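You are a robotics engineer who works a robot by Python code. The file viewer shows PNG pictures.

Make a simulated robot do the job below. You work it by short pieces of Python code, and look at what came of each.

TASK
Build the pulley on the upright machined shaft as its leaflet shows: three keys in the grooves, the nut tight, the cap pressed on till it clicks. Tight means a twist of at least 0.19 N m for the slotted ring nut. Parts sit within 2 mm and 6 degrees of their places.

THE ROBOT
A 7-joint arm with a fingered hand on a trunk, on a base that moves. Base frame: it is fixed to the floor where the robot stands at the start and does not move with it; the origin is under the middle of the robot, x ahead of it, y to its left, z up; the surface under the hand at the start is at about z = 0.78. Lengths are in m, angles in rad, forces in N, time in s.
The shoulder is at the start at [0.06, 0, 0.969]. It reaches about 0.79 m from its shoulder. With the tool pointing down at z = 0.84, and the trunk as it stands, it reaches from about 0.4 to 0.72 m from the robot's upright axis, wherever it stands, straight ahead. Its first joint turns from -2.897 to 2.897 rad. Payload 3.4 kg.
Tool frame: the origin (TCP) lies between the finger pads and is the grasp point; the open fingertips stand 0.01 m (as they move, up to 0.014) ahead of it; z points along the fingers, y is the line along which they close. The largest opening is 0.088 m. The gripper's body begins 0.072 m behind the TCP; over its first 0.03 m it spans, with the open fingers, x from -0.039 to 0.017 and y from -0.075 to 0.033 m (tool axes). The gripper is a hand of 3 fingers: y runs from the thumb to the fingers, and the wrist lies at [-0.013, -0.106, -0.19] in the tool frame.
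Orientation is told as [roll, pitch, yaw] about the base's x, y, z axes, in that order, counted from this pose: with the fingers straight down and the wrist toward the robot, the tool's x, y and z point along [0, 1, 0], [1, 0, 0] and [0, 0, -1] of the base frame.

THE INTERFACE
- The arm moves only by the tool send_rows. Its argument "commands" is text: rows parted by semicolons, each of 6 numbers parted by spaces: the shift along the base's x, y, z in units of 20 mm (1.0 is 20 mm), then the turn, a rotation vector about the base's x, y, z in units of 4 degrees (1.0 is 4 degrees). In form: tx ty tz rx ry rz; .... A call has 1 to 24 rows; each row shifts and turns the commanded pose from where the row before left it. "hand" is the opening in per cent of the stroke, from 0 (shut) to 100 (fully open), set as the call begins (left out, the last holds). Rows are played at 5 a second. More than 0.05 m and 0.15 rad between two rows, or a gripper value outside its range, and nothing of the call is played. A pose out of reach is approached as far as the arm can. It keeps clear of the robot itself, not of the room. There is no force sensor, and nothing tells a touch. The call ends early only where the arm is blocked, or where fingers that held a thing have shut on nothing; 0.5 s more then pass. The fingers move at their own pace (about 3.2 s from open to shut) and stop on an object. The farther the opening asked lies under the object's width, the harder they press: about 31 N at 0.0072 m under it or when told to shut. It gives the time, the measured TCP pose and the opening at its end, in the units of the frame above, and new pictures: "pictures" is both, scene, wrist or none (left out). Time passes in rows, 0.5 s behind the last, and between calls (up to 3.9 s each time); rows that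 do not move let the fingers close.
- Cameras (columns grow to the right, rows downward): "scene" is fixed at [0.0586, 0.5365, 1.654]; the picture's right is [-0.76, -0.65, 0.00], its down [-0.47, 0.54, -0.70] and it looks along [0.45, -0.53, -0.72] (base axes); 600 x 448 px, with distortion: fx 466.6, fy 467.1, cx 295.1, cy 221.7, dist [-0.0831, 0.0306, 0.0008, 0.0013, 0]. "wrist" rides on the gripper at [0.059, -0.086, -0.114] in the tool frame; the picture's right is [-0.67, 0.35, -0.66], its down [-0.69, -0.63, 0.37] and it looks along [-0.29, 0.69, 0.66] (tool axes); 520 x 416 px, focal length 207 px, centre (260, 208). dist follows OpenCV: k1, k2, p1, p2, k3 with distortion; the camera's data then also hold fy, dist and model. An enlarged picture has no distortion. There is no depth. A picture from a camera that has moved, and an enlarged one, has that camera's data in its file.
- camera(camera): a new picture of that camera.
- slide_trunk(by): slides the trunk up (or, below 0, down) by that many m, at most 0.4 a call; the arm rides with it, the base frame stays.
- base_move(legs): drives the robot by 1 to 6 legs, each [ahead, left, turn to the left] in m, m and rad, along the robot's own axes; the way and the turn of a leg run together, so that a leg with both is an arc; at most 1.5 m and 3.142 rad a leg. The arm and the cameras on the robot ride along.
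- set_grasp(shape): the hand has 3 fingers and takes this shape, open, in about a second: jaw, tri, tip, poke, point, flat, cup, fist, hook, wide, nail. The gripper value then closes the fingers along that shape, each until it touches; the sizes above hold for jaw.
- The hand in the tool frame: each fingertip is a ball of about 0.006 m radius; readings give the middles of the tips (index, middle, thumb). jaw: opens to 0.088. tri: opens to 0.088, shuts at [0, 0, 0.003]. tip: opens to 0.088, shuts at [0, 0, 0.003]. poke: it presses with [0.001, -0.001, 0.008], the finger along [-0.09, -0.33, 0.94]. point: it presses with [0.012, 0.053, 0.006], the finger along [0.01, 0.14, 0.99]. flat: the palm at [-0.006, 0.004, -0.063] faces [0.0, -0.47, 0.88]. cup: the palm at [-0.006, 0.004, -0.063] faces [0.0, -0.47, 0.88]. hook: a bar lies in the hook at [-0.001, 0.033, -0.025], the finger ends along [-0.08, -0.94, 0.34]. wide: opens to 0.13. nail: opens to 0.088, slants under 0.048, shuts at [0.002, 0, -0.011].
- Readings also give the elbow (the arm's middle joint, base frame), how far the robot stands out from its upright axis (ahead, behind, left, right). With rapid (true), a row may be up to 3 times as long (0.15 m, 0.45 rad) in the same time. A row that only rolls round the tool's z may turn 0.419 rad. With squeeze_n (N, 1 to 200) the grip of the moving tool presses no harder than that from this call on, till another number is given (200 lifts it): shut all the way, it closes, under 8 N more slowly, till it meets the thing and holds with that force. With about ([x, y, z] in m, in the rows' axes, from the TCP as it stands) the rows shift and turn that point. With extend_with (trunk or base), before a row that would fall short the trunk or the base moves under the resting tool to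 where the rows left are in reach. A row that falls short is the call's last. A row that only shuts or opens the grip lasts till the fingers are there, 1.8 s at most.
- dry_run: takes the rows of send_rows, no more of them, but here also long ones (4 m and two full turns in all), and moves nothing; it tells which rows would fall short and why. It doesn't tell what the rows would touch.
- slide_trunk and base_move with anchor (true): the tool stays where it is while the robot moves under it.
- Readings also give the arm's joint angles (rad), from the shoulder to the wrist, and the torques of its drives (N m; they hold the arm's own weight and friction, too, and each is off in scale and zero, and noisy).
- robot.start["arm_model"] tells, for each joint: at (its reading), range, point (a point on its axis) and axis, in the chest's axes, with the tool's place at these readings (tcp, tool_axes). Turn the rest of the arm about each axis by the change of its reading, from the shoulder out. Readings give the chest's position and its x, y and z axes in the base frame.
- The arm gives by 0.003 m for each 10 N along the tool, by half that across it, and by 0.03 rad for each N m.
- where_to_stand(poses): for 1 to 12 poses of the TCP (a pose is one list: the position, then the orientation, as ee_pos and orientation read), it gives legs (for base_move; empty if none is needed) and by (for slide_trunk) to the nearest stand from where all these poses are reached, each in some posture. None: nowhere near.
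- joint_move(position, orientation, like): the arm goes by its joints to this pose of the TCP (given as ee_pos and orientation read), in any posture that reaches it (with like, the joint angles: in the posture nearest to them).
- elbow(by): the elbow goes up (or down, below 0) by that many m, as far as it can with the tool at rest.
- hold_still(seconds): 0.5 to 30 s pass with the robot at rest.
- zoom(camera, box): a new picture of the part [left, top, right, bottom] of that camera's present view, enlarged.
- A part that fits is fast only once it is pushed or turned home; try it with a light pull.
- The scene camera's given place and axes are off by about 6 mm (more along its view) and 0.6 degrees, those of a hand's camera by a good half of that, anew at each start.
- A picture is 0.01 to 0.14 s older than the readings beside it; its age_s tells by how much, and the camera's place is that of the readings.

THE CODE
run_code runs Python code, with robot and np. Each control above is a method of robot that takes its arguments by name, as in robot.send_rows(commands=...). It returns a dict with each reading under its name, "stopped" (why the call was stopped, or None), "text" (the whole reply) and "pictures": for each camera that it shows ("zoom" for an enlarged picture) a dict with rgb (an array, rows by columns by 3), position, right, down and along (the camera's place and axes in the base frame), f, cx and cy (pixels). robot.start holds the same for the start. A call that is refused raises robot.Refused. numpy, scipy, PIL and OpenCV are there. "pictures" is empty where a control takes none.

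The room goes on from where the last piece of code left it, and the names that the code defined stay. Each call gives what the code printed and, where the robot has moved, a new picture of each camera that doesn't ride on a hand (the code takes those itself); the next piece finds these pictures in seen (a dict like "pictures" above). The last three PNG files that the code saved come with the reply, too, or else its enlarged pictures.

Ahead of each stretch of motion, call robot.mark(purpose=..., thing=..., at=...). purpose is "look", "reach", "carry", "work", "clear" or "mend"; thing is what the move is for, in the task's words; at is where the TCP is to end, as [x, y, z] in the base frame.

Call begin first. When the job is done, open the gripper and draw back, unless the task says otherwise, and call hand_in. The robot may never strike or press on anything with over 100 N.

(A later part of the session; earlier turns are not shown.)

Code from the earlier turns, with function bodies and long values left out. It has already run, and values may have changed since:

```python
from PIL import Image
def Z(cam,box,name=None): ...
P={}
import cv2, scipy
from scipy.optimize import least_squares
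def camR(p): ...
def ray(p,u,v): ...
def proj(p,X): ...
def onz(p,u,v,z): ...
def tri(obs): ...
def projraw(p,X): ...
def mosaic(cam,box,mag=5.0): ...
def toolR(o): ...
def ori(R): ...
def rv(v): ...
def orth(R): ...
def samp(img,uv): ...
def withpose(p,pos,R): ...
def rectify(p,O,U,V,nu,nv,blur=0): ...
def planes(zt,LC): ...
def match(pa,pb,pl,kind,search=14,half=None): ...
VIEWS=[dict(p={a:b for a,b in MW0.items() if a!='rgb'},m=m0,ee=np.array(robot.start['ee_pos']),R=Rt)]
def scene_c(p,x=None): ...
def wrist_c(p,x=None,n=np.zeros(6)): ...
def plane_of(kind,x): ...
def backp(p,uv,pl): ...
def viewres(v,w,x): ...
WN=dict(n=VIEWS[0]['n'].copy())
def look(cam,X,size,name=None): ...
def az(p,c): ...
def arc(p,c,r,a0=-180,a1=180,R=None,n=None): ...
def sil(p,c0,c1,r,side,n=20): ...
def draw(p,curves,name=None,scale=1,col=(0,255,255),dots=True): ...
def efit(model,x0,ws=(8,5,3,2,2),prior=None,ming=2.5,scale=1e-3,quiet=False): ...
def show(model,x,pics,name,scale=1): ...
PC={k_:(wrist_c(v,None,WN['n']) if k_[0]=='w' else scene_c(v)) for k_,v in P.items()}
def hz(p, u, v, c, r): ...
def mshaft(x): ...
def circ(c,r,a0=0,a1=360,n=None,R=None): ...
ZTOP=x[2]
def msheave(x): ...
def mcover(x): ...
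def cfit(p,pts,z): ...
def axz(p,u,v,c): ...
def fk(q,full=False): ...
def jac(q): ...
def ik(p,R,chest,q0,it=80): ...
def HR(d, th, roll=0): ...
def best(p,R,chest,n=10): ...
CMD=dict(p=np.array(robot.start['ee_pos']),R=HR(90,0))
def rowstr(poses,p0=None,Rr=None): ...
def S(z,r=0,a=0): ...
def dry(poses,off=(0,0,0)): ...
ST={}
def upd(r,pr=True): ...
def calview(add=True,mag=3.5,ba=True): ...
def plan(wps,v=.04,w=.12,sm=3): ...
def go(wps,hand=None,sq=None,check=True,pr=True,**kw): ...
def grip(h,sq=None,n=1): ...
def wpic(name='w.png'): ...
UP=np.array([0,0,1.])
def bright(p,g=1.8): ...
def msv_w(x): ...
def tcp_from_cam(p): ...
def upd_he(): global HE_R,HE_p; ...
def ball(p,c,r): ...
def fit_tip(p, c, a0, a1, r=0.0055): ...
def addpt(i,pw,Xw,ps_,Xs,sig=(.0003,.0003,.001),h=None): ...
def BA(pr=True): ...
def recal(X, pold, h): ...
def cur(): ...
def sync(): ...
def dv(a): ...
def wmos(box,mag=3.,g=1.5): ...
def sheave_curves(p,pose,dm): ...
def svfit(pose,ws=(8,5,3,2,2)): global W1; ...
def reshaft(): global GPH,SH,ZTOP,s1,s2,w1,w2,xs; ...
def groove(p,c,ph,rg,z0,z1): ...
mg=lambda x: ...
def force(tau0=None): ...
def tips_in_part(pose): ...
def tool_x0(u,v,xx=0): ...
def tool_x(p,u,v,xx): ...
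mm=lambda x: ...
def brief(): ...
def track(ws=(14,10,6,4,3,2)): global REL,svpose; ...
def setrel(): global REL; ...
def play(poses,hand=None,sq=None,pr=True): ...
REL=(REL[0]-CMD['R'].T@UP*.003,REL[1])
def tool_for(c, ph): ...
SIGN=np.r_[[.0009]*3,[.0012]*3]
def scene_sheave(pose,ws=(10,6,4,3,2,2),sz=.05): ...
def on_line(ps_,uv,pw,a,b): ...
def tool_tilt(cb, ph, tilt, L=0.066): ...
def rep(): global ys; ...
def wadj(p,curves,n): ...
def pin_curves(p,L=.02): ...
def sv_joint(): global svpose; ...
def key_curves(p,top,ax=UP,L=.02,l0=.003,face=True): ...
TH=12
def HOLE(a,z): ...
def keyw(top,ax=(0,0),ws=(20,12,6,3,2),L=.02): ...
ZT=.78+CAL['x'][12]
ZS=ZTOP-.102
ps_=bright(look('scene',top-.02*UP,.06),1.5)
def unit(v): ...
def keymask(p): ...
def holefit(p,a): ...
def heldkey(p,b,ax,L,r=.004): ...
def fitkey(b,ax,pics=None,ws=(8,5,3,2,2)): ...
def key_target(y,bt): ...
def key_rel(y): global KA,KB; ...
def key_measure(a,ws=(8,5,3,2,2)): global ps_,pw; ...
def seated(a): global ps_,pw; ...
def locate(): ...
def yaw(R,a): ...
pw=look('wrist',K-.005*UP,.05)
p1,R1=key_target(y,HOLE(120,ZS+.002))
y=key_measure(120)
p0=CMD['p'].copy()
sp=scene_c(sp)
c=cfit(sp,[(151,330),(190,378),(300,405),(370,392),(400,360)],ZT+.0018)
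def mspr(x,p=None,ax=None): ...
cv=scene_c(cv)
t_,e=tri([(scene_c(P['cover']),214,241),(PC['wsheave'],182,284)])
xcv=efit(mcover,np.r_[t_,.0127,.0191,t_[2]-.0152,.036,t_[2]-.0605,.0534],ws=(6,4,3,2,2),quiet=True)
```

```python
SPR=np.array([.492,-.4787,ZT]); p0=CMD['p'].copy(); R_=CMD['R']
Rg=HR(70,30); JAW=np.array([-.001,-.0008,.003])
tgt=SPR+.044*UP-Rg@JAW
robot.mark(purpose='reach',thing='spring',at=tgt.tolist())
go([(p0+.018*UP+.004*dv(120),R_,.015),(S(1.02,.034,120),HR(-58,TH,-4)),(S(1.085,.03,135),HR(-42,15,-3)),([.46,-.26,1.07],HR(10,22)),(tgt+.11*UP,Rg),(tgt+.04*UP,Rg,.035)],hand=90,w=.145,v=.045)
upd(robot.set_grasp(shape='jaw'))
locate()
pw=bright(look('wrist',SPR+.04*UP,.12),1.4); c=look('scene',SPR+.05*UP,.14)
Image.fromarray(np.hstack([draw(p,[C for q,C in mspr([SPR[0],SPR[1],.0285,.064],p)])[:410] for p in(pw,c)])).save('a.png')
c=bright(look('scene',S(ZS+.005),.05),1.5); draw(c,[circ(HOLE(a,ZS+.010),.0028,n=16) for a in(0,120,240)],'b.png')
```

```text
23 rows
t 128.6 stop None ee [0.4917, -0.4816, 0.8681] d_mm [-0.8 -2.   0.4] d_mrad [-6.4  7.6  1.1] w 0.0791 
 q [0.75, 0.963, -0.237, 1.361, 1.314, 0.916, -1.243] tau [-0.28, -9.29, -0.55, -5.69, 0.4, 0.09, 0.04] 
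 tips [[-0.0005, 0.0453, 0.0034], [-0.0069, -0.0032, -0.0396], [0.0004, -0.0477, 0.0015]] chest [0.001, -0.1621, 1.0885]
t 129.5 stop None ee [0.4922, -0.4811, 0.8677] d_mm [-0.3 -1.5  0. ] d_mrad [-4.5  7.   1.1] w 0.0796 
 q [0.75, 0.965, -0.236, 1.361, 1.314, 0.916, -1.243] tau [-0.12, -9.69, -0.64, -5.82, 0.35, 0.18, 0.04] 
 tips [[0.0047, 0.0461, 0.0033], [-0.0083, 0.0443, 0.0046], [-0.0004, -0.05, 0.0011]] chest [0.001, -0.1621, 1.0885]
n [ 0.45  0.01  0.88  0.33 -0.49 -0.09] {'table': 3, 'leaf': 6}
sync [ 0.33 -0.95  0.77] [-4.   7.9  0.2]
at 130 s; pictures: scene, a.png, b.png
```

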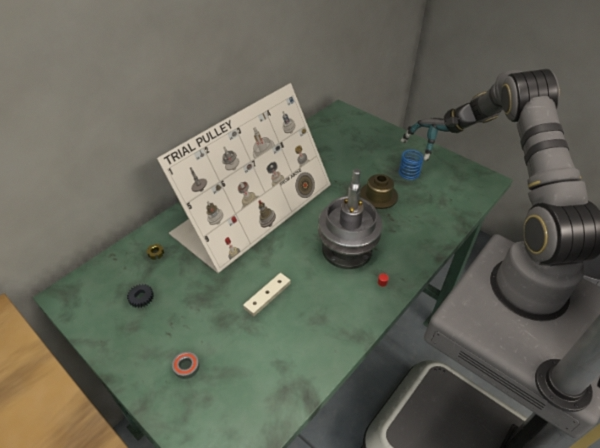

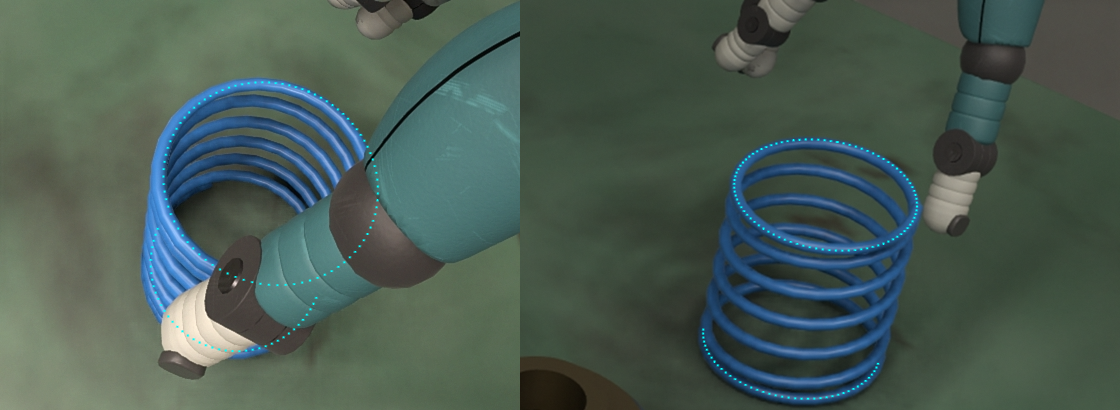

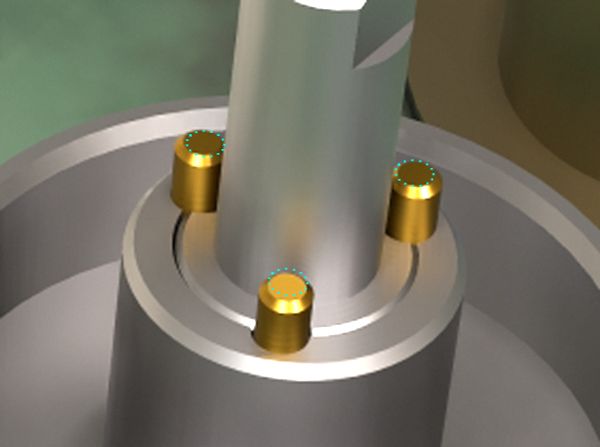

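```python
def helix(c,tilt,ph,g):
    r,H,dead,act,w,hand=g; t=np.linspace(0,2*dead+act,330); a=ph+hand*2*np.pi*t
    z=w+(H-2*w)*np.clip((t-dead)/act,0,1); return np.array(c)+np.c_[r*np.cos(a),r*np.sin(a),z]@rv([tilt[0],tilt[1],0]).T
def wire(p,C,w):
    t=np.gradient(C,axis=0); n=np.cross(t,C-p['position']); n/=np.linalg.norm(n,axis=1)[:,None]; return [(p,C+w*n),(p,C-w*n)]
def bluedist(p):
    I=p['rgb'].astype(np.float32); mk=((I[...,2]>1.2*I[...,1])&(I[...,2]>1.5*I[...,0])).astype(np.uint8)
    return cv2.GaussianBlur(cv2.distanceTransform(1-mk,cv2.DIST_L2,5)-cv2.distanceTransform(mk,cv2.DIST_L2,5),(0,0),1)
Dd=bluedist(sp); bestv=[]
for hand in(1,-1):
    for ph in np.arange(0,6.28,.5):
        f=lambda y:np.clip(samp(Dd,proj(sp,helix([y[0],y[1],ZT],(0,0),y[2],[y[3],y[4],.75,y[5],.0018,hand])))+8,0,None)
        s=least_squares(f,[*SPR[:2],ph,.0285,.064,5],x_scale=[1e-3,1e-3,.1,1e-3,1e-3,.02],loss='soft_l1'); bestv.append((s.cost,hand,s.x))
bestv.sort(key=lambda a:a[0]); print(bestv[0],bestv[1][:2]); _,hand,y=bestv[0]
m=lambda y:wire(sp,helix([y[0],y[1],ZT],(0,0),y[2],[y[3],y[4],.75,y[5],y[6],hand]),y[6])+wadj(pw,wire(pw,helix([y[0],y[1],ZT],(0,0),y[2],[y[3],y[4],.75,y[5],y[6],hand]),y[6]),y[7:])
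y=efit(m,np.r_[y,.0018,np.zeros(6)],ws=(4,3,2,2),prior=np.r_[[1]*7,SIGN],scale=np.r_[1e-3,1e-3,.1,1e-3,1e-3,.02,[1e-3]*7]); print(y)
show(m,y,[sp,pw],'a.png'); SG=[y[3],y[4],.75,y[5],y[6],hand]; sppose=np.r_[y[:2],ZT,0,0,y[2]]; nspr=y[7:]
```

```text
(np.float64(38.50578713417053), 1, array([ 0.4918, -0.4789,  0.5086,  0.0281,  0.0637,  4.991 ])) (np.float64(53.819255352020264), 1)
inl ['230/330', '209/330', '113/330', '80/330'] sd [ 0.02  0.04 17.8   0.01  0.04  3.67  0.01  0.14  0.17  0.12  0.73  0.71  1.19]
[ 0.4917 -0.4784  0.4964  0.0281  0.064   4.9588  0.0018  0.0004 -0.0001 -0.001   0.0011  0.0013  0.    ]
at 130 s; pictures: a.png
```

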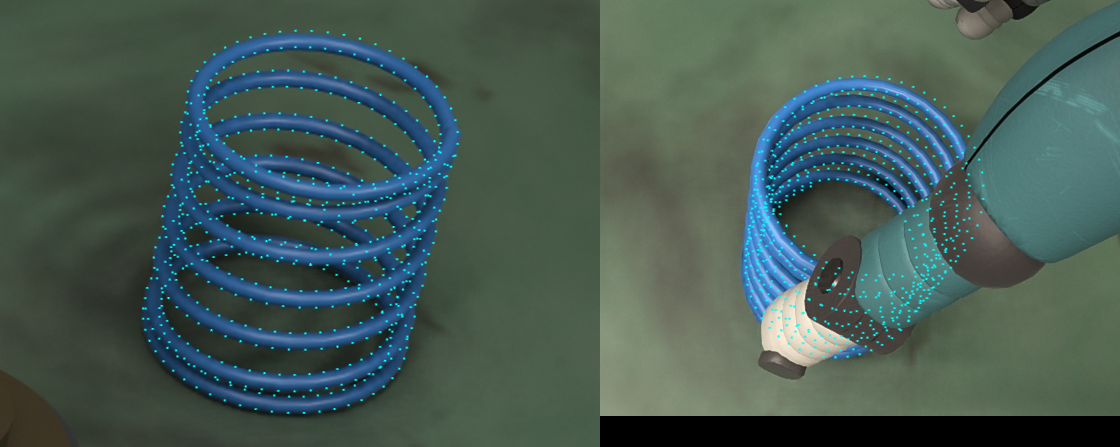

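```python
def helix(c,tilt,ph,g):
    r,H,dead,act,w,hand,rise=g; t=np.linspace(0,2*dead+act,330); a=ph+hand*2*np.pi*t
    z=w+np.interp(t,[0,dead,dead+act,2*dead+act],[0,rise,H-2*w-rise,H-2*w]); return np.array(c)+np.c_[r*np.cos(a),r*np.sin(a),z]@rv([tilt[0],tilt[1],0]).T
m=lambda y:wire(sp,helix([y[0],y[1],ZT],(0,0),y[2],[y[3],y[4],y[8],y[5],y[6],1,y[7]]),y[6])
y=efit(m,np.r_[y[:7],.001,.75],ws=(4,3,2,2),scale=np.r_[1e-3,1e-3,.1,1e-3,1e-3,.02,1e-3,1e-3,.02]); print(y)
SG=[y[3],y[4],y[8],y[5],y[6],1,y[7]]; sppose=np.r_[y[:2],ZT,0,0,y[2]]
SPR=sppose[:3].copy(); WN['n']=WN['n']+nspr; sync(); tgt=SPR+.044*UP-Rg@JAW
go([(tgt+.02*UP,Rg),(tgt,Rg)],v=.012,sm=2,hand=84,pr=False)
grip(0,sq=12)
def spring_fit(pose,ws=(12,8,5,3,2,2),ref=False):
    global pw,ps_
    pw=bright(look('wrist',pose[:3]+.035*UP,.10),1.4); ps_=look('scene',pose[:3]+.032*UP,.10)
    hx=lambda y:helix(y[:3],y[3:5],y[5],SG); Dd=bluedist(ps_)
    s=least_squares(lambda d:np.r_[np.clip(samp(Dd,proj(ps_,hx(pose)+d))+8,0,14),d/.001],np.zeros(3)+1e-4,x_scale=1e-3,diff_step=.5,loss='soft_l1').x
    m=lambda y:wire(ps_,hx(y),SG[4])+wadj(pw,wire(pw,hx(y),SG[4]),y[6:])
    y=efit(m,np.r_[pose+np.r_[s,0,0,0],np.zeros(6)],ws=ws,prior=np.r_[[1]*6,SIGN*(.03 if ref else 1)],scale=np.r_[[1e-3]*5,.1,[1e-3]*6])
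    Image.fromarray(np.hstack([draw(p,[C for q,C in m(y) if q is p])[:410] for p in(pw,ps_)])).save('a.png'); WN['n']=WN['n']+y[6:]; print(y); return y[:6]
WN['n']=np.zeros(6); svpose=spring_fit(sppose)
```

```text
inl ['239/330', '225/330'] sd [ 0.03  0.06 37.8   0.01  0.07  8.85  0.01  0.07  5.28]
[ 0.4913 -0.4775  0.5351  0.0281  0.0659  4.6961  0.0018  0.0026  0.8884]
sync [ 0.25  0.01 -1.13] [1.1 1.3 0. ]
t 133.0 stop None ee [0.4929, -0.4778, 0.8282] d_mm [1.1 0.5 0.5] d_mrad [-2.6 -5.4  0.1] w 0.0548 
 q [0.78, 1.059, -0.192, 1.337, 1.37, 0.876, -1.337] tau [-0.29, -9.83, -0.37, -5.79, 0.33, 0.29, 0.06] 
 tips [[0.0045, 0.0331, 0.004], [-0.0088, 0.0337, 0.0027], [-0.001, -0.0335, 0.0032]] chest [0.001, -0.1622, 1.0885]
inl ['238/330', '200/330', '164/330', '177/330'] sd [ 0.11  0.25  0.2   0.37  0.42 12.5   0.14  0.27  0.22  0.62  0.58  1.19]
[ 0.4943 -0.4802  0.7795 -0.0001 -0.0008  0.5398  0.0015 -0.0021 -0.0008  0.0014  0.     -0.0003]
at 133 s; pictures: scene, a.png
```

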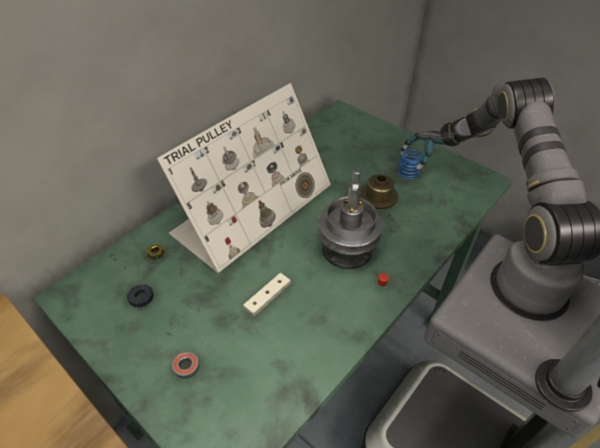

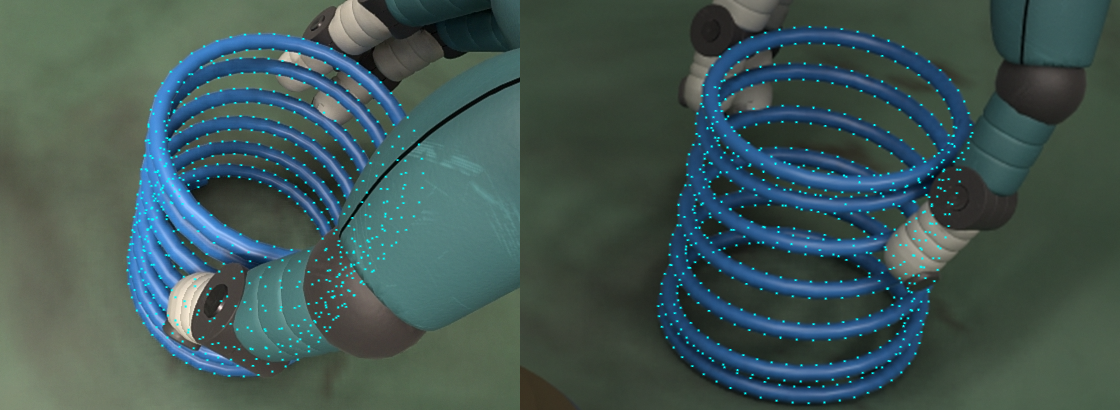

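```python
setrel(); WN['n']=WN['n']*.3; sync(); tp,tR=cur(); ph=np.degrees(svpose[5])
robot.mark(purpose='carry',thing='spring',at=tool_for(S(ZS-.05),ph)[0].tolist())
go([(tp+.03*UP,tR,.015),tool_for([.485,-.42,.95],ph),tool_for([.465,-.24,ZTOP+.02],ph),tool_for(S(ZTOP+.02,.012,-85),ph),tool_for(S(ZTOP+.004),ph)+(.012,),tool_for(S(ZS+.025),ph)+(.025,),tool_for(S(ZS+.012),ph)+(.012,)],v=.04)
locate(); tp,tR=cur()
def predict():
    tp,tR=cur(); c=tp+tR@REL[0]; Rm=tR@REL[1]; t=np.cross(UP,Rm[:,2]); ph=(rv(t).T@Rm); return np.r_[c,t[:2],np.arctan2(ph[1,0],ph[0,0])]
pr_=predict(); svpose=spring_fit(pr_,ref=True); print((pr_[:3]-S(ZS))*1e3,(svpose[:3]-S(ZS))*1e3)
```

```text
sync [ 1.13  0.19 -0.32] [-3.6 -5.8  1.1]
22 rows
t 138.4 stop None ee [0.4525, -0.1199, 0.9902] d_mm [-1.2  0.7  1.7] d_mrad [ 1.6  4.3 -4.9] w 0.0539 
 q [-0.061, -0.058, -0.148, 2.443, 1.682, 0.223, -1.154] tau [-0.26, -4.27, 0.28, -6.15, 0.21, 0.11, 0.0] 
 tips [[0.0047, 0.0331, 0.0035], [-0.0094, 0.0343, 0.0035], [-0.0011, -0.0338, 0.003]] chest [-0.0004, -0.1616, 1.0876]
n [ 0.33  0.79 -0.67  0.52  1.8   1.27] {'table': 40, 'leaf': 101}
sync [-1.79  0.86  0.8 ] [ 2.   3.3 -1.9]
inl ['210/330', '207/330', '142/330', '147/330'] sd [ 0.02  0.03  0.04  0.35  0.37 10.6   0.02  0.02  0.02  0.04  0.04  0.04]
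[ 0.4525 -0.1191  0.9417  0.0379 -0.016   0.5734  0.0001 -0.      0.     -0.     -0.      0.    ]
[-1.9471  0.9572 12.7988] [-1.5219  2.2969 12.5024]
at 138 s; pictures: scene, a.png
```

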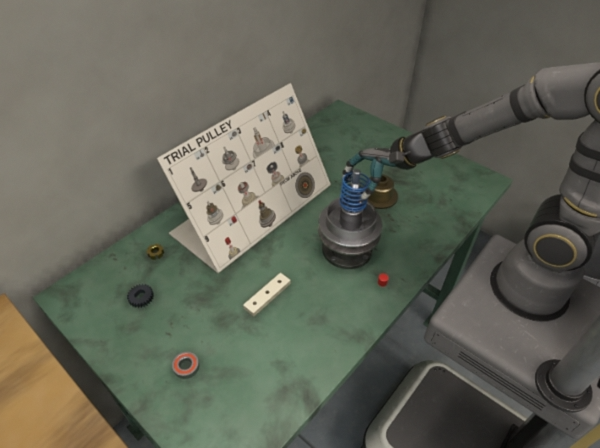

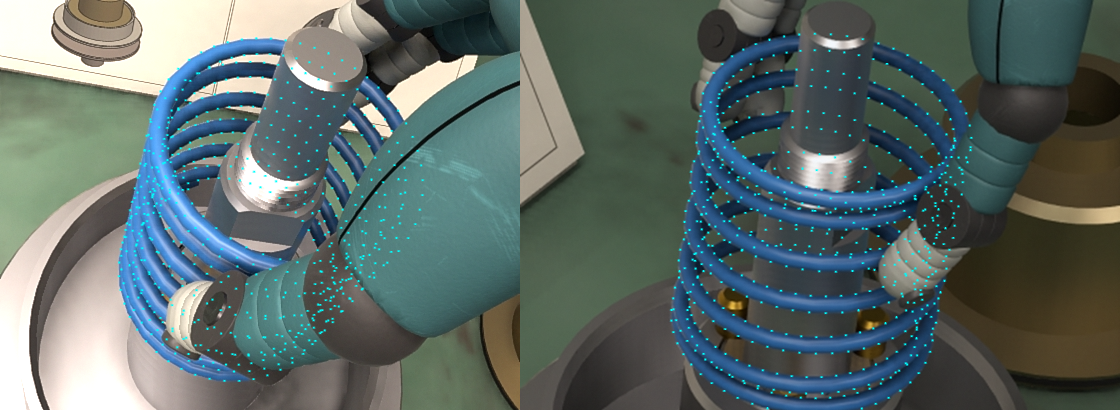

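```python
setrel(); ph=np.degrees(svpose[5])
dry([tool_for(S(ZS-.05),ph)])
go([tool_for(S(ZS+.007),ph),tool_for(S(ZS+.002),ph)],v=.004,sm=2)
locate(); pr_=predict(); svpose=spring_fit(pr_,ref=True,ws=(6,4,3,2)); print((pr_[:3]-S(ZS))*1e3,(svpose[:3]-S(ZS))*1e3)
```

```text
every row is in reach
4 rows
t 139.9 stop None ee [0.4546, -0.1208, 0.9794] d_mm [ 0.3 -0.5  0.5] d_mrad [ 1.1 -3.9  2.1] w 0.0531 
 q [-0.068, -0.023, -0.134, 2.435, 1.78, 0.19, -1.258] tau [-0.07, -3.89, -0.25, -6.49, 0.17, 0.24, 0.0] 
 tips [[0.0047, 0.0331, 0.0035], [-0.0094, 0.0343, 0.0035], [0.0003, -0.034, 0.0019]] chest [-0.0003, -0.1616, 1.0876]
n [ 0.    0.66  0.43  0.06  0.2  -0.43] {'table': 39, 'leaf': 102}
sync [-0.19  0.6  -0.32] [ 2.  -3.3  0.3]
inl ['205/330', '190/330', '131/330', '144/330'] sd [ 0.02  0.03  0.04  0.35  0.36 12.51  0.02  0.02  0.02  0.04  0.04  0.04]
[ 0.4538 -0.1202  0.931   0.0084  0.0024  0.5087  0.      0.      0.      0.     -0.      0.    ]
[-0.0315  0.695   1.6795] [-0.2299  1.2023  1.818 ]
at 140 s; pictures: scene, a.png
```

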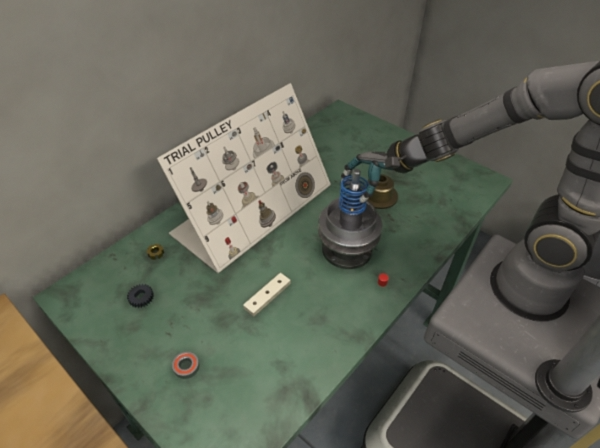

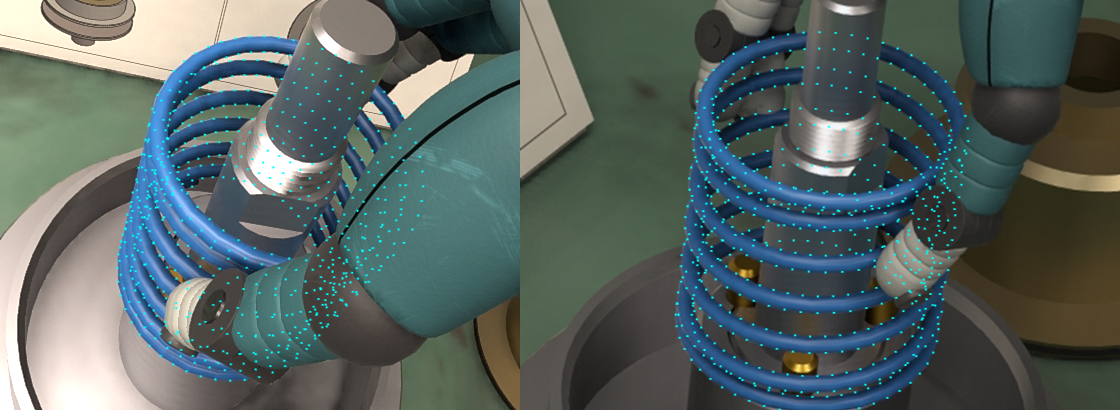

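```python
setrel(); ph=np.degrees(svpose[5])
play([tool_for(S(ZS+h*1e-3)+[0,.0001,0],ph) for h in(1,-1,-4,-9,-15,-20)])
locate(); pr_=predict(); svpose=spring_fit(pr_,ref=True,ws=(6,4,3,2)); print((pr_[:3]-S(ZS))*1e3,(svpose[:3]-S(ZS))*1e3)
```

```text
t 141.7 stop None ee [0.4551, -0.1211, 0.9577] d_mm [ 0.9 -0.7  1. ] d_mrad [-3.8  2.8  0.6] w 0.0529 
 q [-0.075, 0.049, -0.138, 2.443, 2.149, 0.22, -1.635] tau [0.09, -4.27, -0.58, -6.01, 0.15, 0.41, 0.0] 
 tips [[0.0047, 0.0331, 0.0035], [-0.0094, 0.0343, 0.0035], [0.0003, -0.034, 0.0019]] chest [-0.0004, -0.1615, 1.0876]
n [-0.55  1.11  0.2   1.15  1.75 -1.55] {'table': 30, 'leaf': 98}
sync [ 0.77 -0.58  0.32] [-3.6  2.7  0.1]
inl ['189/330', '175/330', '112/330', '122/330'] sd [ 0.02  0.03  0.04  0.37  0.39 15.01  0.02  0.02  0.02  0.04  0.04  0.04]
[ 0.4549 -0.1208  0.9096  0.0189 -0.0018  0.5255  0.      0.      0.      0.     -0.      0.    ]
[  0.6465  -0.6493 -19.6749] [  0.8915   0.6019 -19.6055]
at 142 s; pictures: scene, a.png
```

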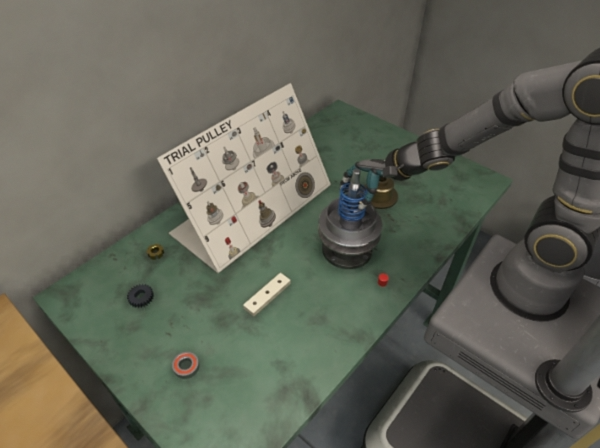

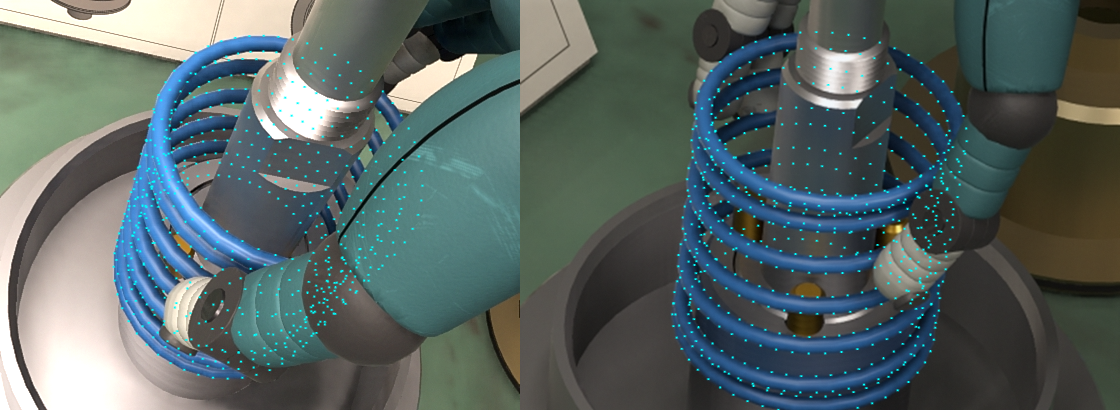

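```python
setrel(); p0=CMD['p'].copy()
play([(p0+np.array([-.7,.3,-dz])*1e-3,CMD['R']) for dz in(3,9,16,23,28,30.5)])
robot.mark(purpose='clear',thing='spring',at=S(1.0,.06,250).tolist())
grip(80)
locate(); svpose=spring_fit(np.r_[S(ZS-.05),0,0,svpose[5]],ref=True,ws=(10,6,4,3,2)); print((svpose[:3]-S(ZS))*1e3)
```

```text
t 143.2 stop None ee [0.4541, -0.122, 0.9265] d_mm [-0.2 -1.3 -0. ] d_mrad [-2.   0.8  0.5] w 0.0529 
 q [-0.124, 0.157, -0.187, 2.454, 2.443, 0.311, -1.925] tau [-0.54, -4.73, -0.21, -5.62, 0.16, 0.53, 0.04] 
 tips [[0.0047, 0.0331, 0.0035], [-0.0094, 0.0343, 0.0035], [0.0003, -0.034, 0.0019]] chest [-0.0002, -0.1616, 1.0876]
t 144.6 stop None ee [0.4542, -0.122, 0.9268] d_mm [-0.1 -1.3  0.3] d_mrad [-2.   0.8  0.5] w 0.07 
 q [-0.124, 0.157, -0.188, 2.454, 2.443, 0.311, -1.925] tau [-0.06, -4.71, -0.07, -4.76, 0.08, 0.38, 0.04] 
 tips [[0.0045, 0.0409, 0.0029], [-0.0092, 0.0407, 0.0026], [-0.0001, -0.0423, 0.0016]] chest [-0.0003, -0.1615, 1.0876]
n [ 0.3   1.64 -0.43  0.28 -0.2   0.44] {'table': 21, 'leaf': 88}
sync [ 0.06 -0.14  0.49] [-0.5 -0.1  0.1]
inl ['134/330', '149/330', '89/330', '95/330'] sd [ 0.03  0.03  0.04  0.4   0.44 17.49  0.02  0.03  0.02  0.04  0.04  0.04]
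[ 0.454  -0.1214  0.8791 -0.0001  0.0001  0.5398  0.      0.      0.      0.     -0.      0.    ]
[  0.0497  -0.0455 -50.107 ]
at 145 s; pictures: scene, a.png
```

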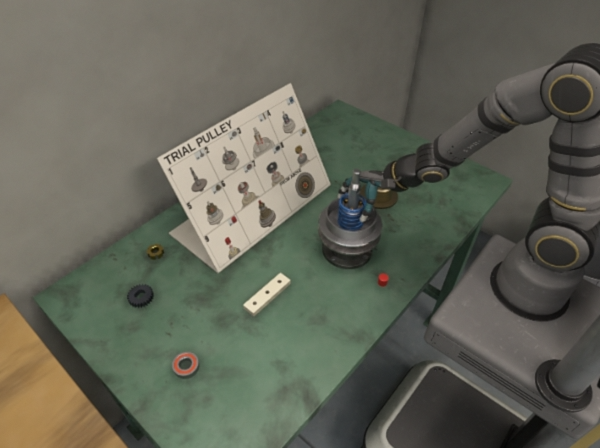

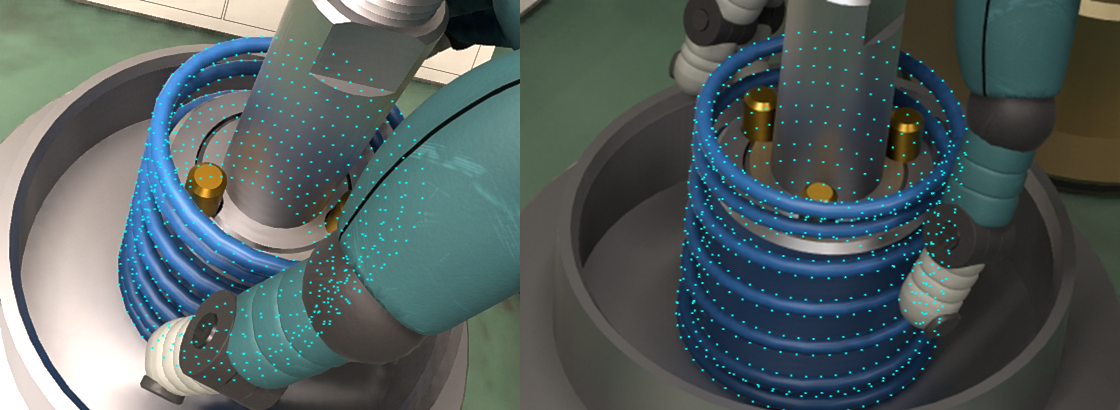

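```python
p0=CMD['p'].copy(); R_=CMD['R']; CV=np.r_[xcv[:2],ZT]
Rg=HR(74,30); tgt=CV+.033*UP-Rg@JAW
robot.mark(purpose='reach',thing='brass spring cover',at=tgt.tolist())
go([(p0+.035*UP-.006*dv(70),R_,.015),(p0+.045*UP-.07*dv(74),Rg),(tgt+.10*UP+[-.01,.02,0],Rg),(tgt+.035*UP,Rg,.025)],hand=100,v=.035)
locate()
def cover_curves(p,pose,dm=None):
    rb,rc,z2,r2,zf,rf,H=dm if dm is not None else CD; R=rv([pose[3],pose[4],0]); n=R[:,2]; c=np.array(pose[:3])
    return [(p,arc(p,c+H*n,rb,R=R)),(p,arc(p,c+H*n,rc,-80,80,R=R)),(p,arc(p,c+z2*n,r2,-75,75,R=R)),(p,arc(p,c+zf*n,rf,-100,100,R=R))]+[(p,sil(p,c+.008*n,c+.044*n,r2,sd)) for sd in(-1,1)]
CD=np.r_[xcv[3],xcv[4],xcv[5]-ZT,xcv[6],xcv[7]-ZT,xcv[8],xcv[2]-ZT]
def part_fit(curves,pose,mid,size,ws=(12,8,5,3,2,2),ref=False,g=(1.6,1.6),extra=None,wsize=None):
    global pw,ps_
    pw=bright(look('wrist',pose[:3]+mid*UP,wsize or size),g[0]); ps_=bright(look('scene',pose[:3]+mid*UP,size),g[1])
    m=lambda y:curves(ps_,y[:6])+wadj(pw,curves(pw,y[:6])+(extra(pw) if extra else []),y[6:])
    y=efit(m,np.r_[pose,np.zeros(6)],ws=ws,prior=np.r_[[1]*6,SIGN*(.1 if ref else 1)],scale=np.r_[[1e-3]*3,.02,.02,.02,[1e-3]*6])
    Image.fromarray(np.hstack([draw(p,[C for q,C in m(y) if q is p])[:410] for p in(pw,ps_)])).save('a.png'); WN['n']=WN['n']+y[6:]
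    print('pos',y[:3],'rel shaft',((y[:3]-S(ZS))*1e3).round(2),'moved',((y[:3]-pose[:3])*1e3).round(2),'tilt',(y[3:5]*1e3).round(1),'ph',round(np.degrees(y[5]),2),'n',(y[6:]*1e3).round(2)); return y[:6]
svpose=part_fit(cover_curves,np.r_[CV,0,0,0],.03,.11,ws=(6,4,3,2))
```

```text
14 rows
t 147.9 stop None ee [0.5045, -0.3378, 0.8505] d_mm [-0.2 -0.5 -1.2] d_mrad [ 0.7  0.9 -0.7] w 0.0817 
 q [0.407, 0.794, -0.314, 1.81, 1.669, 0.808, -1.531] tau [0.14, -7.93, -0.89, -4.93, 0.34, 0.23, 0.0] 
 tips [[0.005, 0.0502, 0.0018], [-0.0088, 0.0498, 0.0027], [-0.0009, -0.0503, 0.001]] chest [0.0, -0.1621, 1.0876]
n [ 0.58  0.2  -0.89 -0.14  0.45  0.29] {'table': 3, 'leaf': 24}
sync [-0.65 -0.33 -1.75] [ 2.9 -0.5 -0.1]
inl ['90/90', '39/40', '34/37', '19/50', '13/20', '14/20', '90/90', '27/40', '18/37', '13/50', '20/20', '11/20'] sd [   0.15    0.31    0.28    0.88    0.65 1000.      0.21    0.32    0.3     0.87    0.88    1.19]
pos [ 0.5049 -0.338   0.7794] rel shaft [  50.95 -216.59 -149.86] moved [ 0.83 -1.44 -1.23] tilt [-1.4 -0.6] ph 0.0 n [ 1.93 -1.07 -1.39 -1.46  0.76 -0.14]
at 150 s; pictures: scene, a.png
```

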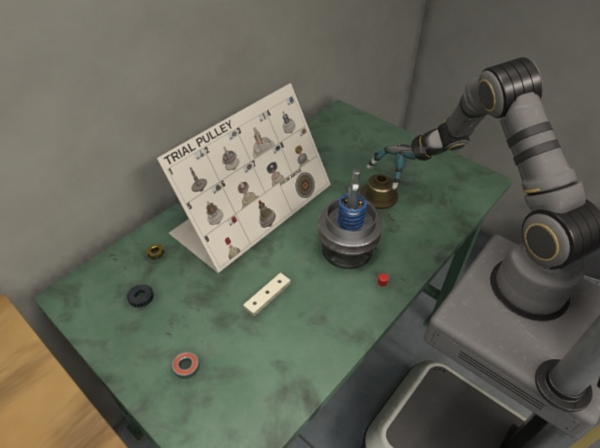

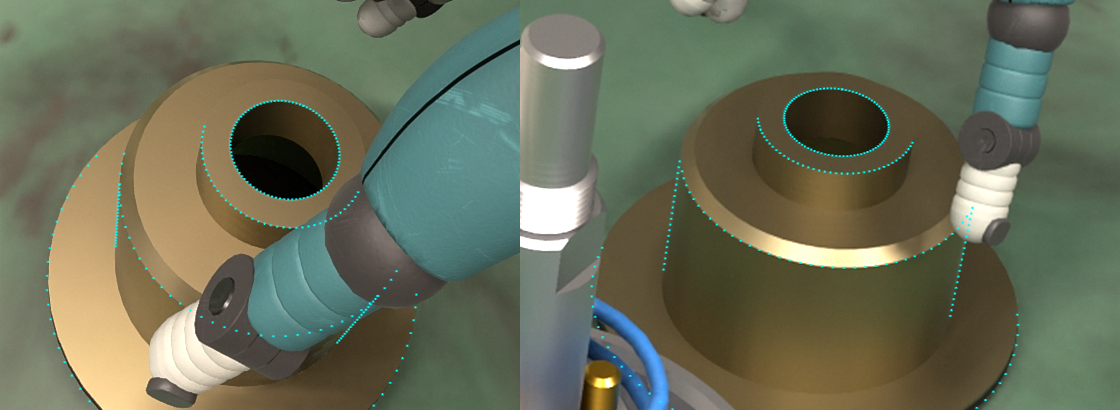

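```python
def cover_curves(p,pose,dm=None):
    rb,rc,z2,r2,zf,rf,H,z3,r3=dm if dm is not None else CD; R=rv([pose[3],pose[4],0]); n=R[:,2]; c=np.array(pose[:3])
    return [(p,arc(p,c+H*n,rb,R=R)),(p,arc(p,c+H*n,rc,-80,80,R=R)),(p,arc(p,c+z2*n,r2,-70,70,R=R)),(p,arc(p,c+z3*n,r3,-100,70,R=R)),(p,arc(p,c+zf*n,rf,-120,120,R=R)),(p,arc(p,c+zf*n,r2,-65,65,R=R))]+[(p,sil(p,c+.008*n,c+.044*n,r2,sd)) for sd in(-1,1)]
nn=np.array([1.93,-1.07,-1.39,-1.46,.76,-.14])*1e-3; WN['n']=WN['n']-nn; cvb=bright(cv,1.6)
m=lambda y:cover_curves(cvb,np.r_[y[:2],ZT,0,0],y[2:11])+wadj(pw,cover_curves(pw,np.r_[y[:2],ZT,0,0],y[2:11]),y[11:])
y=efit(m,np.r_[CV[:2],CD[:4],.003,.0528,CD[6],.0508,.033,nn-np.r_[.83,-1.44,-1.23,0,0,0]*1e-3],ws=(4,3,2,2),prior=np.r_[[1]*11,SIGN]); print(y); CD=y[2:11]; CV[:2]=y[:2]; WN['n']=WN['n']+y[11:]
print('bore bottom',efit(lambda z:wadj(pw,[(pw,arc(pw,CV+z[0]*UP,CD[0],130,230))],y[11:]),[.048],ws=(16,8,4,2)))
sync(); tgt=CV+.033*UP-Rg@JAW
go([(tgt+.018*UP,Rg),(tgt,Rg)],v=.012,sm=2,pr=False)
grip(0,sq=200); upd(robot.hold_still(seconds=.6))
WN['n']=np.zeros(6); svpose=part_fit(cover_curves,np.r_[CV,0,0,0],.03,.11,ws=(16,10,6,4,3,2)); setrel(); print(np.array(tips_in_part(svpose)))
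```

```text
inl ['90/90', '40/40', '35/35', '36/42', '45/60', '0/32', '13/20', '15/20', '90/90', '26/40', '16/35', '24/42', '31/60', '23/32', '20/20', '11/20'] sd [0.35 0.69 0.02 0.03 0.65 0.04 0.68 0.05 0.64 0.65 0.04 0.31 0.67 0.53 0.48 0.72 1.2 ]
[ 0.5041 -0.3365  0.0127  0.0191  0.0478  0.036   0.0049  0.0531  0.063   0.0511  0.0331  0.0014  0.0002  0.0003 -0.0005  0.0038 -0.0002]
inl ['25/25'] sd [0.06]
bore bottom [0.0471]
sync [ 0.95  0.11 -0.02] [-0.5  3.8 -0.3]
t 154.9 stop None ee [0.5037, -0.338, 0.8191] d_mm [-1.  -0.7  2.4] d_mrad [-4.7 -7.   0.2] w 0.0657 
 q [0.429, 0.887, -0.283, 1.778, 1.754, 0.803, -1.634] tau [0.17, -8.3, -1.3, -5.43, 0.39, 0.16, 0.04] 
 tips [[0.0047, 0.0374, 0.0041], [-0.0095, 0.037, 0.0031], [0.0016, -0.0391, 0.0035]] chest [-0.0001, -0.1619, 1.0876]
t 155.5 stop None ee [0.5039, -0.3381, 0.8191] d_mm [-0.8 -0.8  2.4] d_mrad [-4.7 -7.   0.2] w 0.064 
 q [0.429, 0.887, -0.281, 1.778, 1.756, 0.803, -1.634] tau [0.38, -8.74, -1.29, -4.87, 0.39, 0.2, -0.01] 
 tips [[0.0047, 0.0374, 0.0041], [-0.0095, 0.037, 0.0031], [0.0016, -0.0391, 0.0035]] chest [-0.0001, -0.1619, 1.0876]
inl ['90/90', '38/40', '29/35', '36/42', '41/60', '0/32', '11/20', '5/20', '90/90', '29/40', '17/35', '27/42', '30/60', '22/32', '20/20', '2/20'] sd [   0.14    0.27    0.25    0.73    0.56 1000.      0.17    0.28    0.26    0.78    0.74    1.19]
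pos [ 0.5052 -0.339   0.7794] rel shaft [  51.18 -217.63 -149.79] moved [ 1.06 -2.5  -1.16] tilt [-1.9 -1.4] ph -0.0 n [ 1.7  -0.49 -0.82 -1.94  2.95 -0.04]
[[ 38.6  -6.   36.1]
 [ 38.1 -25.   29.9]
 [ 38.6 159.   34.9]]
at 156 s; pictures: scene, a.png
```

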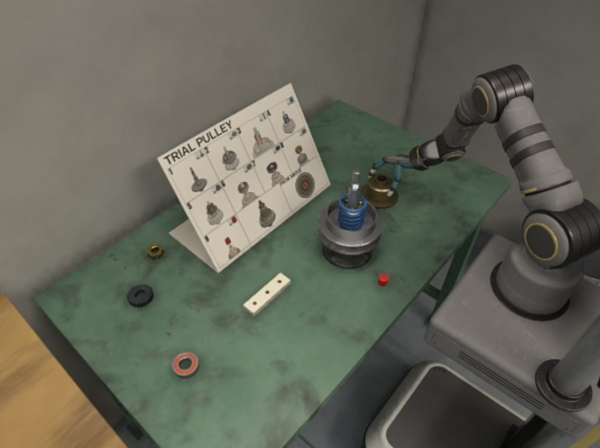

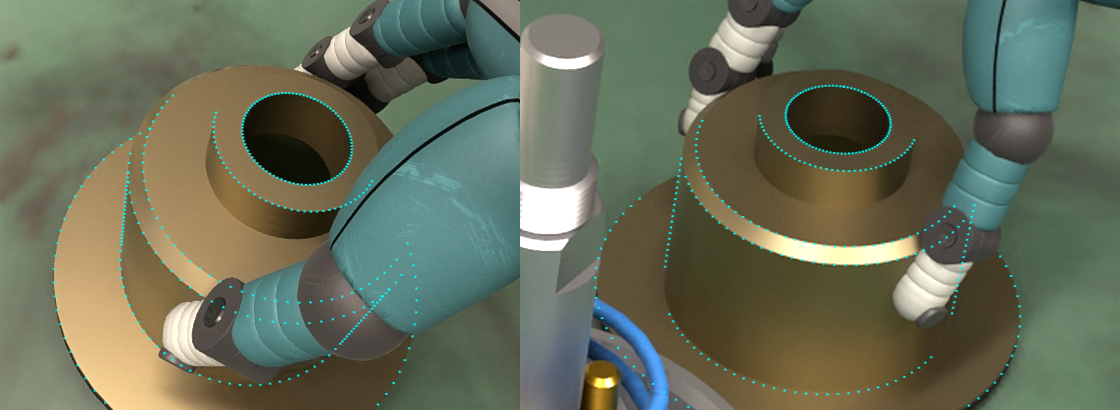

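```python
WN['n']=WN['n']*.3; sync(); tp,tR=cur(); ph=0
robot.mark(purpose='carry',thing='brass spring cover',at=tool_for(S(ZS-.031),ph)[0].tolist())
go([(tp+.02*UP,tR,.008),tool_for([.50,-.325,.93],ph),tool_for([.47,-.21,ZTOP+.018],ph),tool_for(S(ZTOP+.018,.012,-80),ph),tool_for(S(ZTOP),ph)+(.012,),tool_for(S(ZS+.061),ph)+(.018,)],v=.032,sm=4)
locate(); pr_=predict(); svpose=part_fit(cover_curves,pr_,.03,.11,ws=(20,14,10,6,4,3,2),ref=True)
```

```text
sync [ 0.18 -0.86  0.71] [-4.4 -5.1  0.6]
22 rows
t 161.2 stop None ee [0.4548, -0.1208, 1.029] d_mm [0.1 0.3 1.5] d_mrad [3.6 2.8 5.6] w 0.0647 
 q [-0.113, -0.134, -0.23, 2.365, 1.084, 0.319, -0.621] tau [-0.47, -5.13, -0.15, -9.15, 0.61, -0.17, 0.14] 
 tips [[0.0047, 0.0374, 0.0041], [-0.0089, 0.0385, 0.0028], [0.0003, -0.0393, 0.0017]] chest [0.0, -0.1615, 1.0876]
n [-0.2   0.42 -0.58 -0.88  0.98 -0.56] {'table': 49, 'leaf': 91}
sync [-0.4   1.77  0.65] [4.3 2.  6.4]
inl ['90/90', '40/40', '30/35', '34/42', '41/60', '0/32', '18/20', '5/20', '89/90', '33/40', '17/35', '24/42', '32/60', '25/32', '19/20', '1/20'] sd [   0.04    0.07    0.06    0.45    0.46 1000.      0.04    0.06    0.06    0.12    0.12    0.12]
pos [ 0.4538 -0.1193  0.9901] rel shaft [-0.21  2.03 60.87] moved [ 0.26  0.11 -0.78] tilt [28.3 -6.5] ph 0.36 n [-0.09 -0.06  0.01 -0.03  0.07 -0.01]
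at 161 s; pictures: scene, a.png
```

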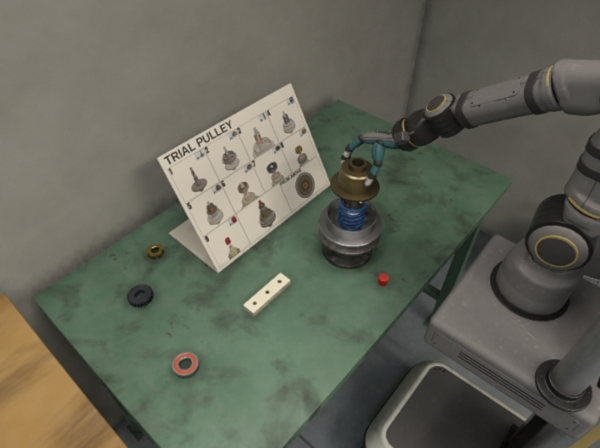

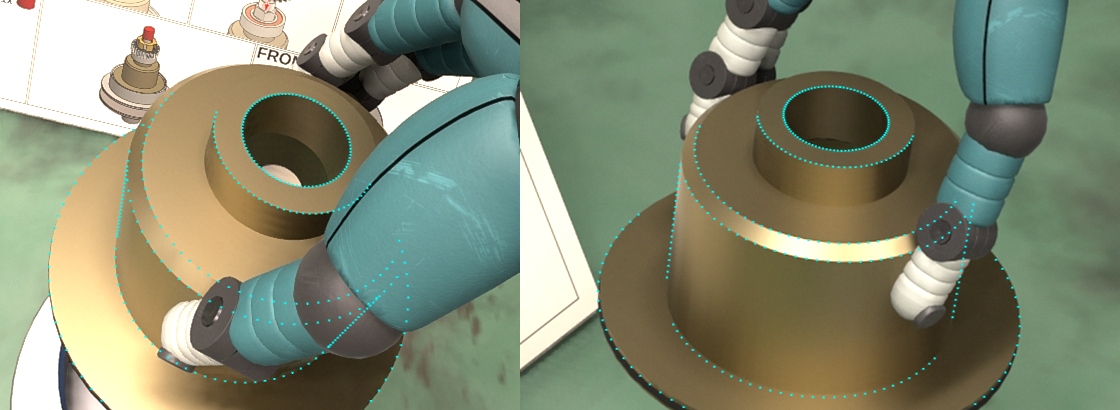

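```python
setrel(); dry([tool_for(S(ZS-.031),0)])
go([tool_for(S(ZS+.052),0)+(.005,),tool_for(S(ZS+.019),0)],v=.009,sm=3)
locate(); pr_=predict(); svpose=part_fit(cover_curves,pr_,.03,.11,ws=(10,6,4,3,2),ref=True)
```

```text
every row is in reach
8 rows
t 163.3 stop None ee [0.4534, -0.1217, 0.9874] d_mm [-1.3 -1.3  1.2] d_mrad [ 1.8 -1.7 -1.4] w 0.0647 
 q [-0.169, -0.031, -0.278, 2.414, 1.564, 0.267, -1.117] tau [-0.13, -5.55, -0.14, -8.61, 0.5, 0.48, 0.14] 
 tips [[0.0047, 0.0374, 0.0041], [-0.0089, 0.0385, 0.0028], [0.0003, -0.0393, 0.0017]] chest [0.0, -0.1615, 1.0876]
n [-0.43  0.53  0.09 -0.84  0.03 -0.09] {'table': 37, 'leaf': 98}
sync [-0.92 -0.58  0.2 ] [ 0.7 -3.  -1.9]
inl ['70/90', '39/40', '28/35', '35/42', '43/60', '1/32', '16/20', '3/20', '72/90', '32/40', '17/35', '22/42', '32/60', '23/32', '19/20', '1/20'] sd [   0.04    0.07    0.07    0.47    0.48 1000.      0.04    0.06    0.06    0.12    0.12    0.12]
pos [ 0.4531 -0.122   0.9484] rel shaft [-0.87 -0.64 19.2 ] moved [-0.06 -0.08  0.01] tilt [ 2.1 -2.7] ph -0.11 n [-0.08 -0.13  0.02 -0.06  0.06 -0.02]
at 163 s; pictures: scene, a.png
```

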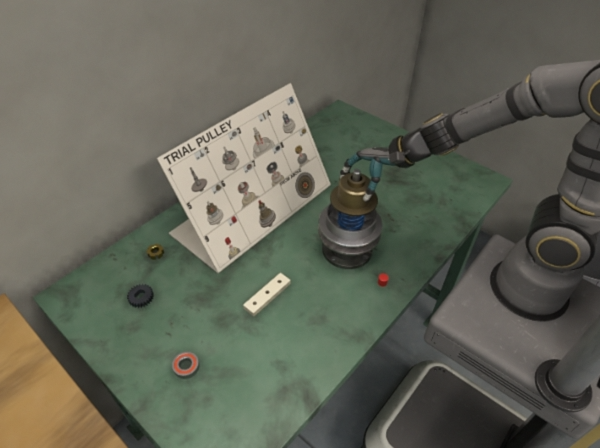

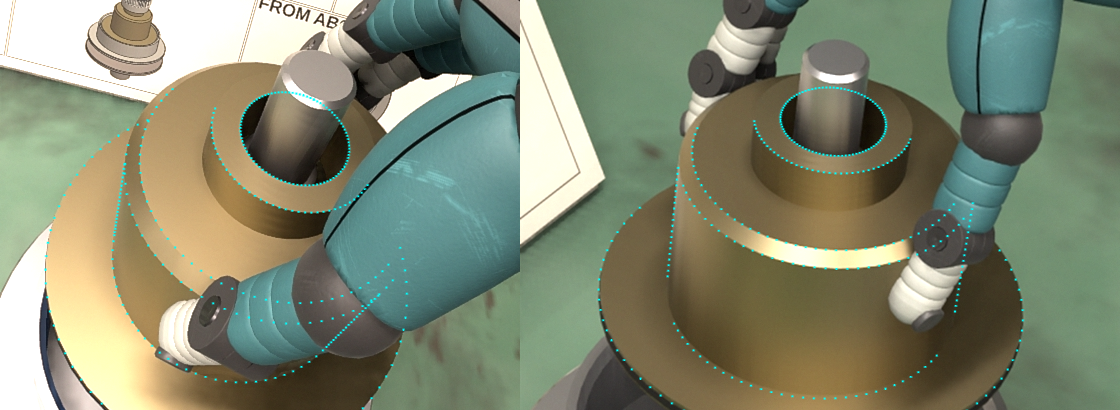

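```python
setrel(); TAU0=np.array(ST['joint torques'])
play([tool_for(S(ZS+h*1e-3),0) for h in(17.5,15.5,13.5,11,8,5)])
brief(); locate(); pr_=predict(); svpose=part_fit(cover_curves,pr_,.03,.11,ws=(10,6,4,3,2),ref=True)
```

```text
t 164.9 stop None ee [0.455, -0.1216, 0.9734] d_mm [ 0.4 -1.2  1.2] d_mrad [-1.5 -0.  -2.4] w 0.0647 
 q [-0.169, 0.017, -0.276, 2.416, 1.73, 0.276, -1.283] tau [0.01, -5.6, -0.26, -9.08, 0.54, 0.58, 0.14] 
 tips [[0.0047, 0.0374, 0.0041], [-0.0089, 0.0385, 0.0028], [0.0003, -0.0393, 0.0017]] chest [-0.0002, -0.1615, 1.0876]
164.9 w 0.0647 tips [[4.7, 37.4, 4.1], [-8.9, 38.5, 2.8], [0.3, -39.3, 1.7]] F [ 0.1 -0.   0.7]
n [-0.52  0.51  0.34 -0.86  1.52  0.54] {'table': 37, 'leaf': 98}
sync [ 0.44 -0.14  0.52] [-2.   1.  -1.9]
inl ['64/90', '38/40', '29/35', '35/42', '44/60', '0/32', '19/20', '2/20', '65/90', '32/40', '15/35', '22/42', '33/60', '26/32', '20/20', '0/20'] sd [   0.04    0.07    0.07    0.47    0.48 1000.      0.04    0.06    0.06    0.12    0.12    0.12]
pos [ 0.4542 -0.1216  0.9349] rel shaft [ 0.25 -0.18  5.65] moved [-0.15  0.03  0.13] tilt [0.7 1.1] ph -0.11 n [-0.06 -0.15  0.07 -0.06  0.06 -0.02]
at 165 s; pictures: scene, a.png
```

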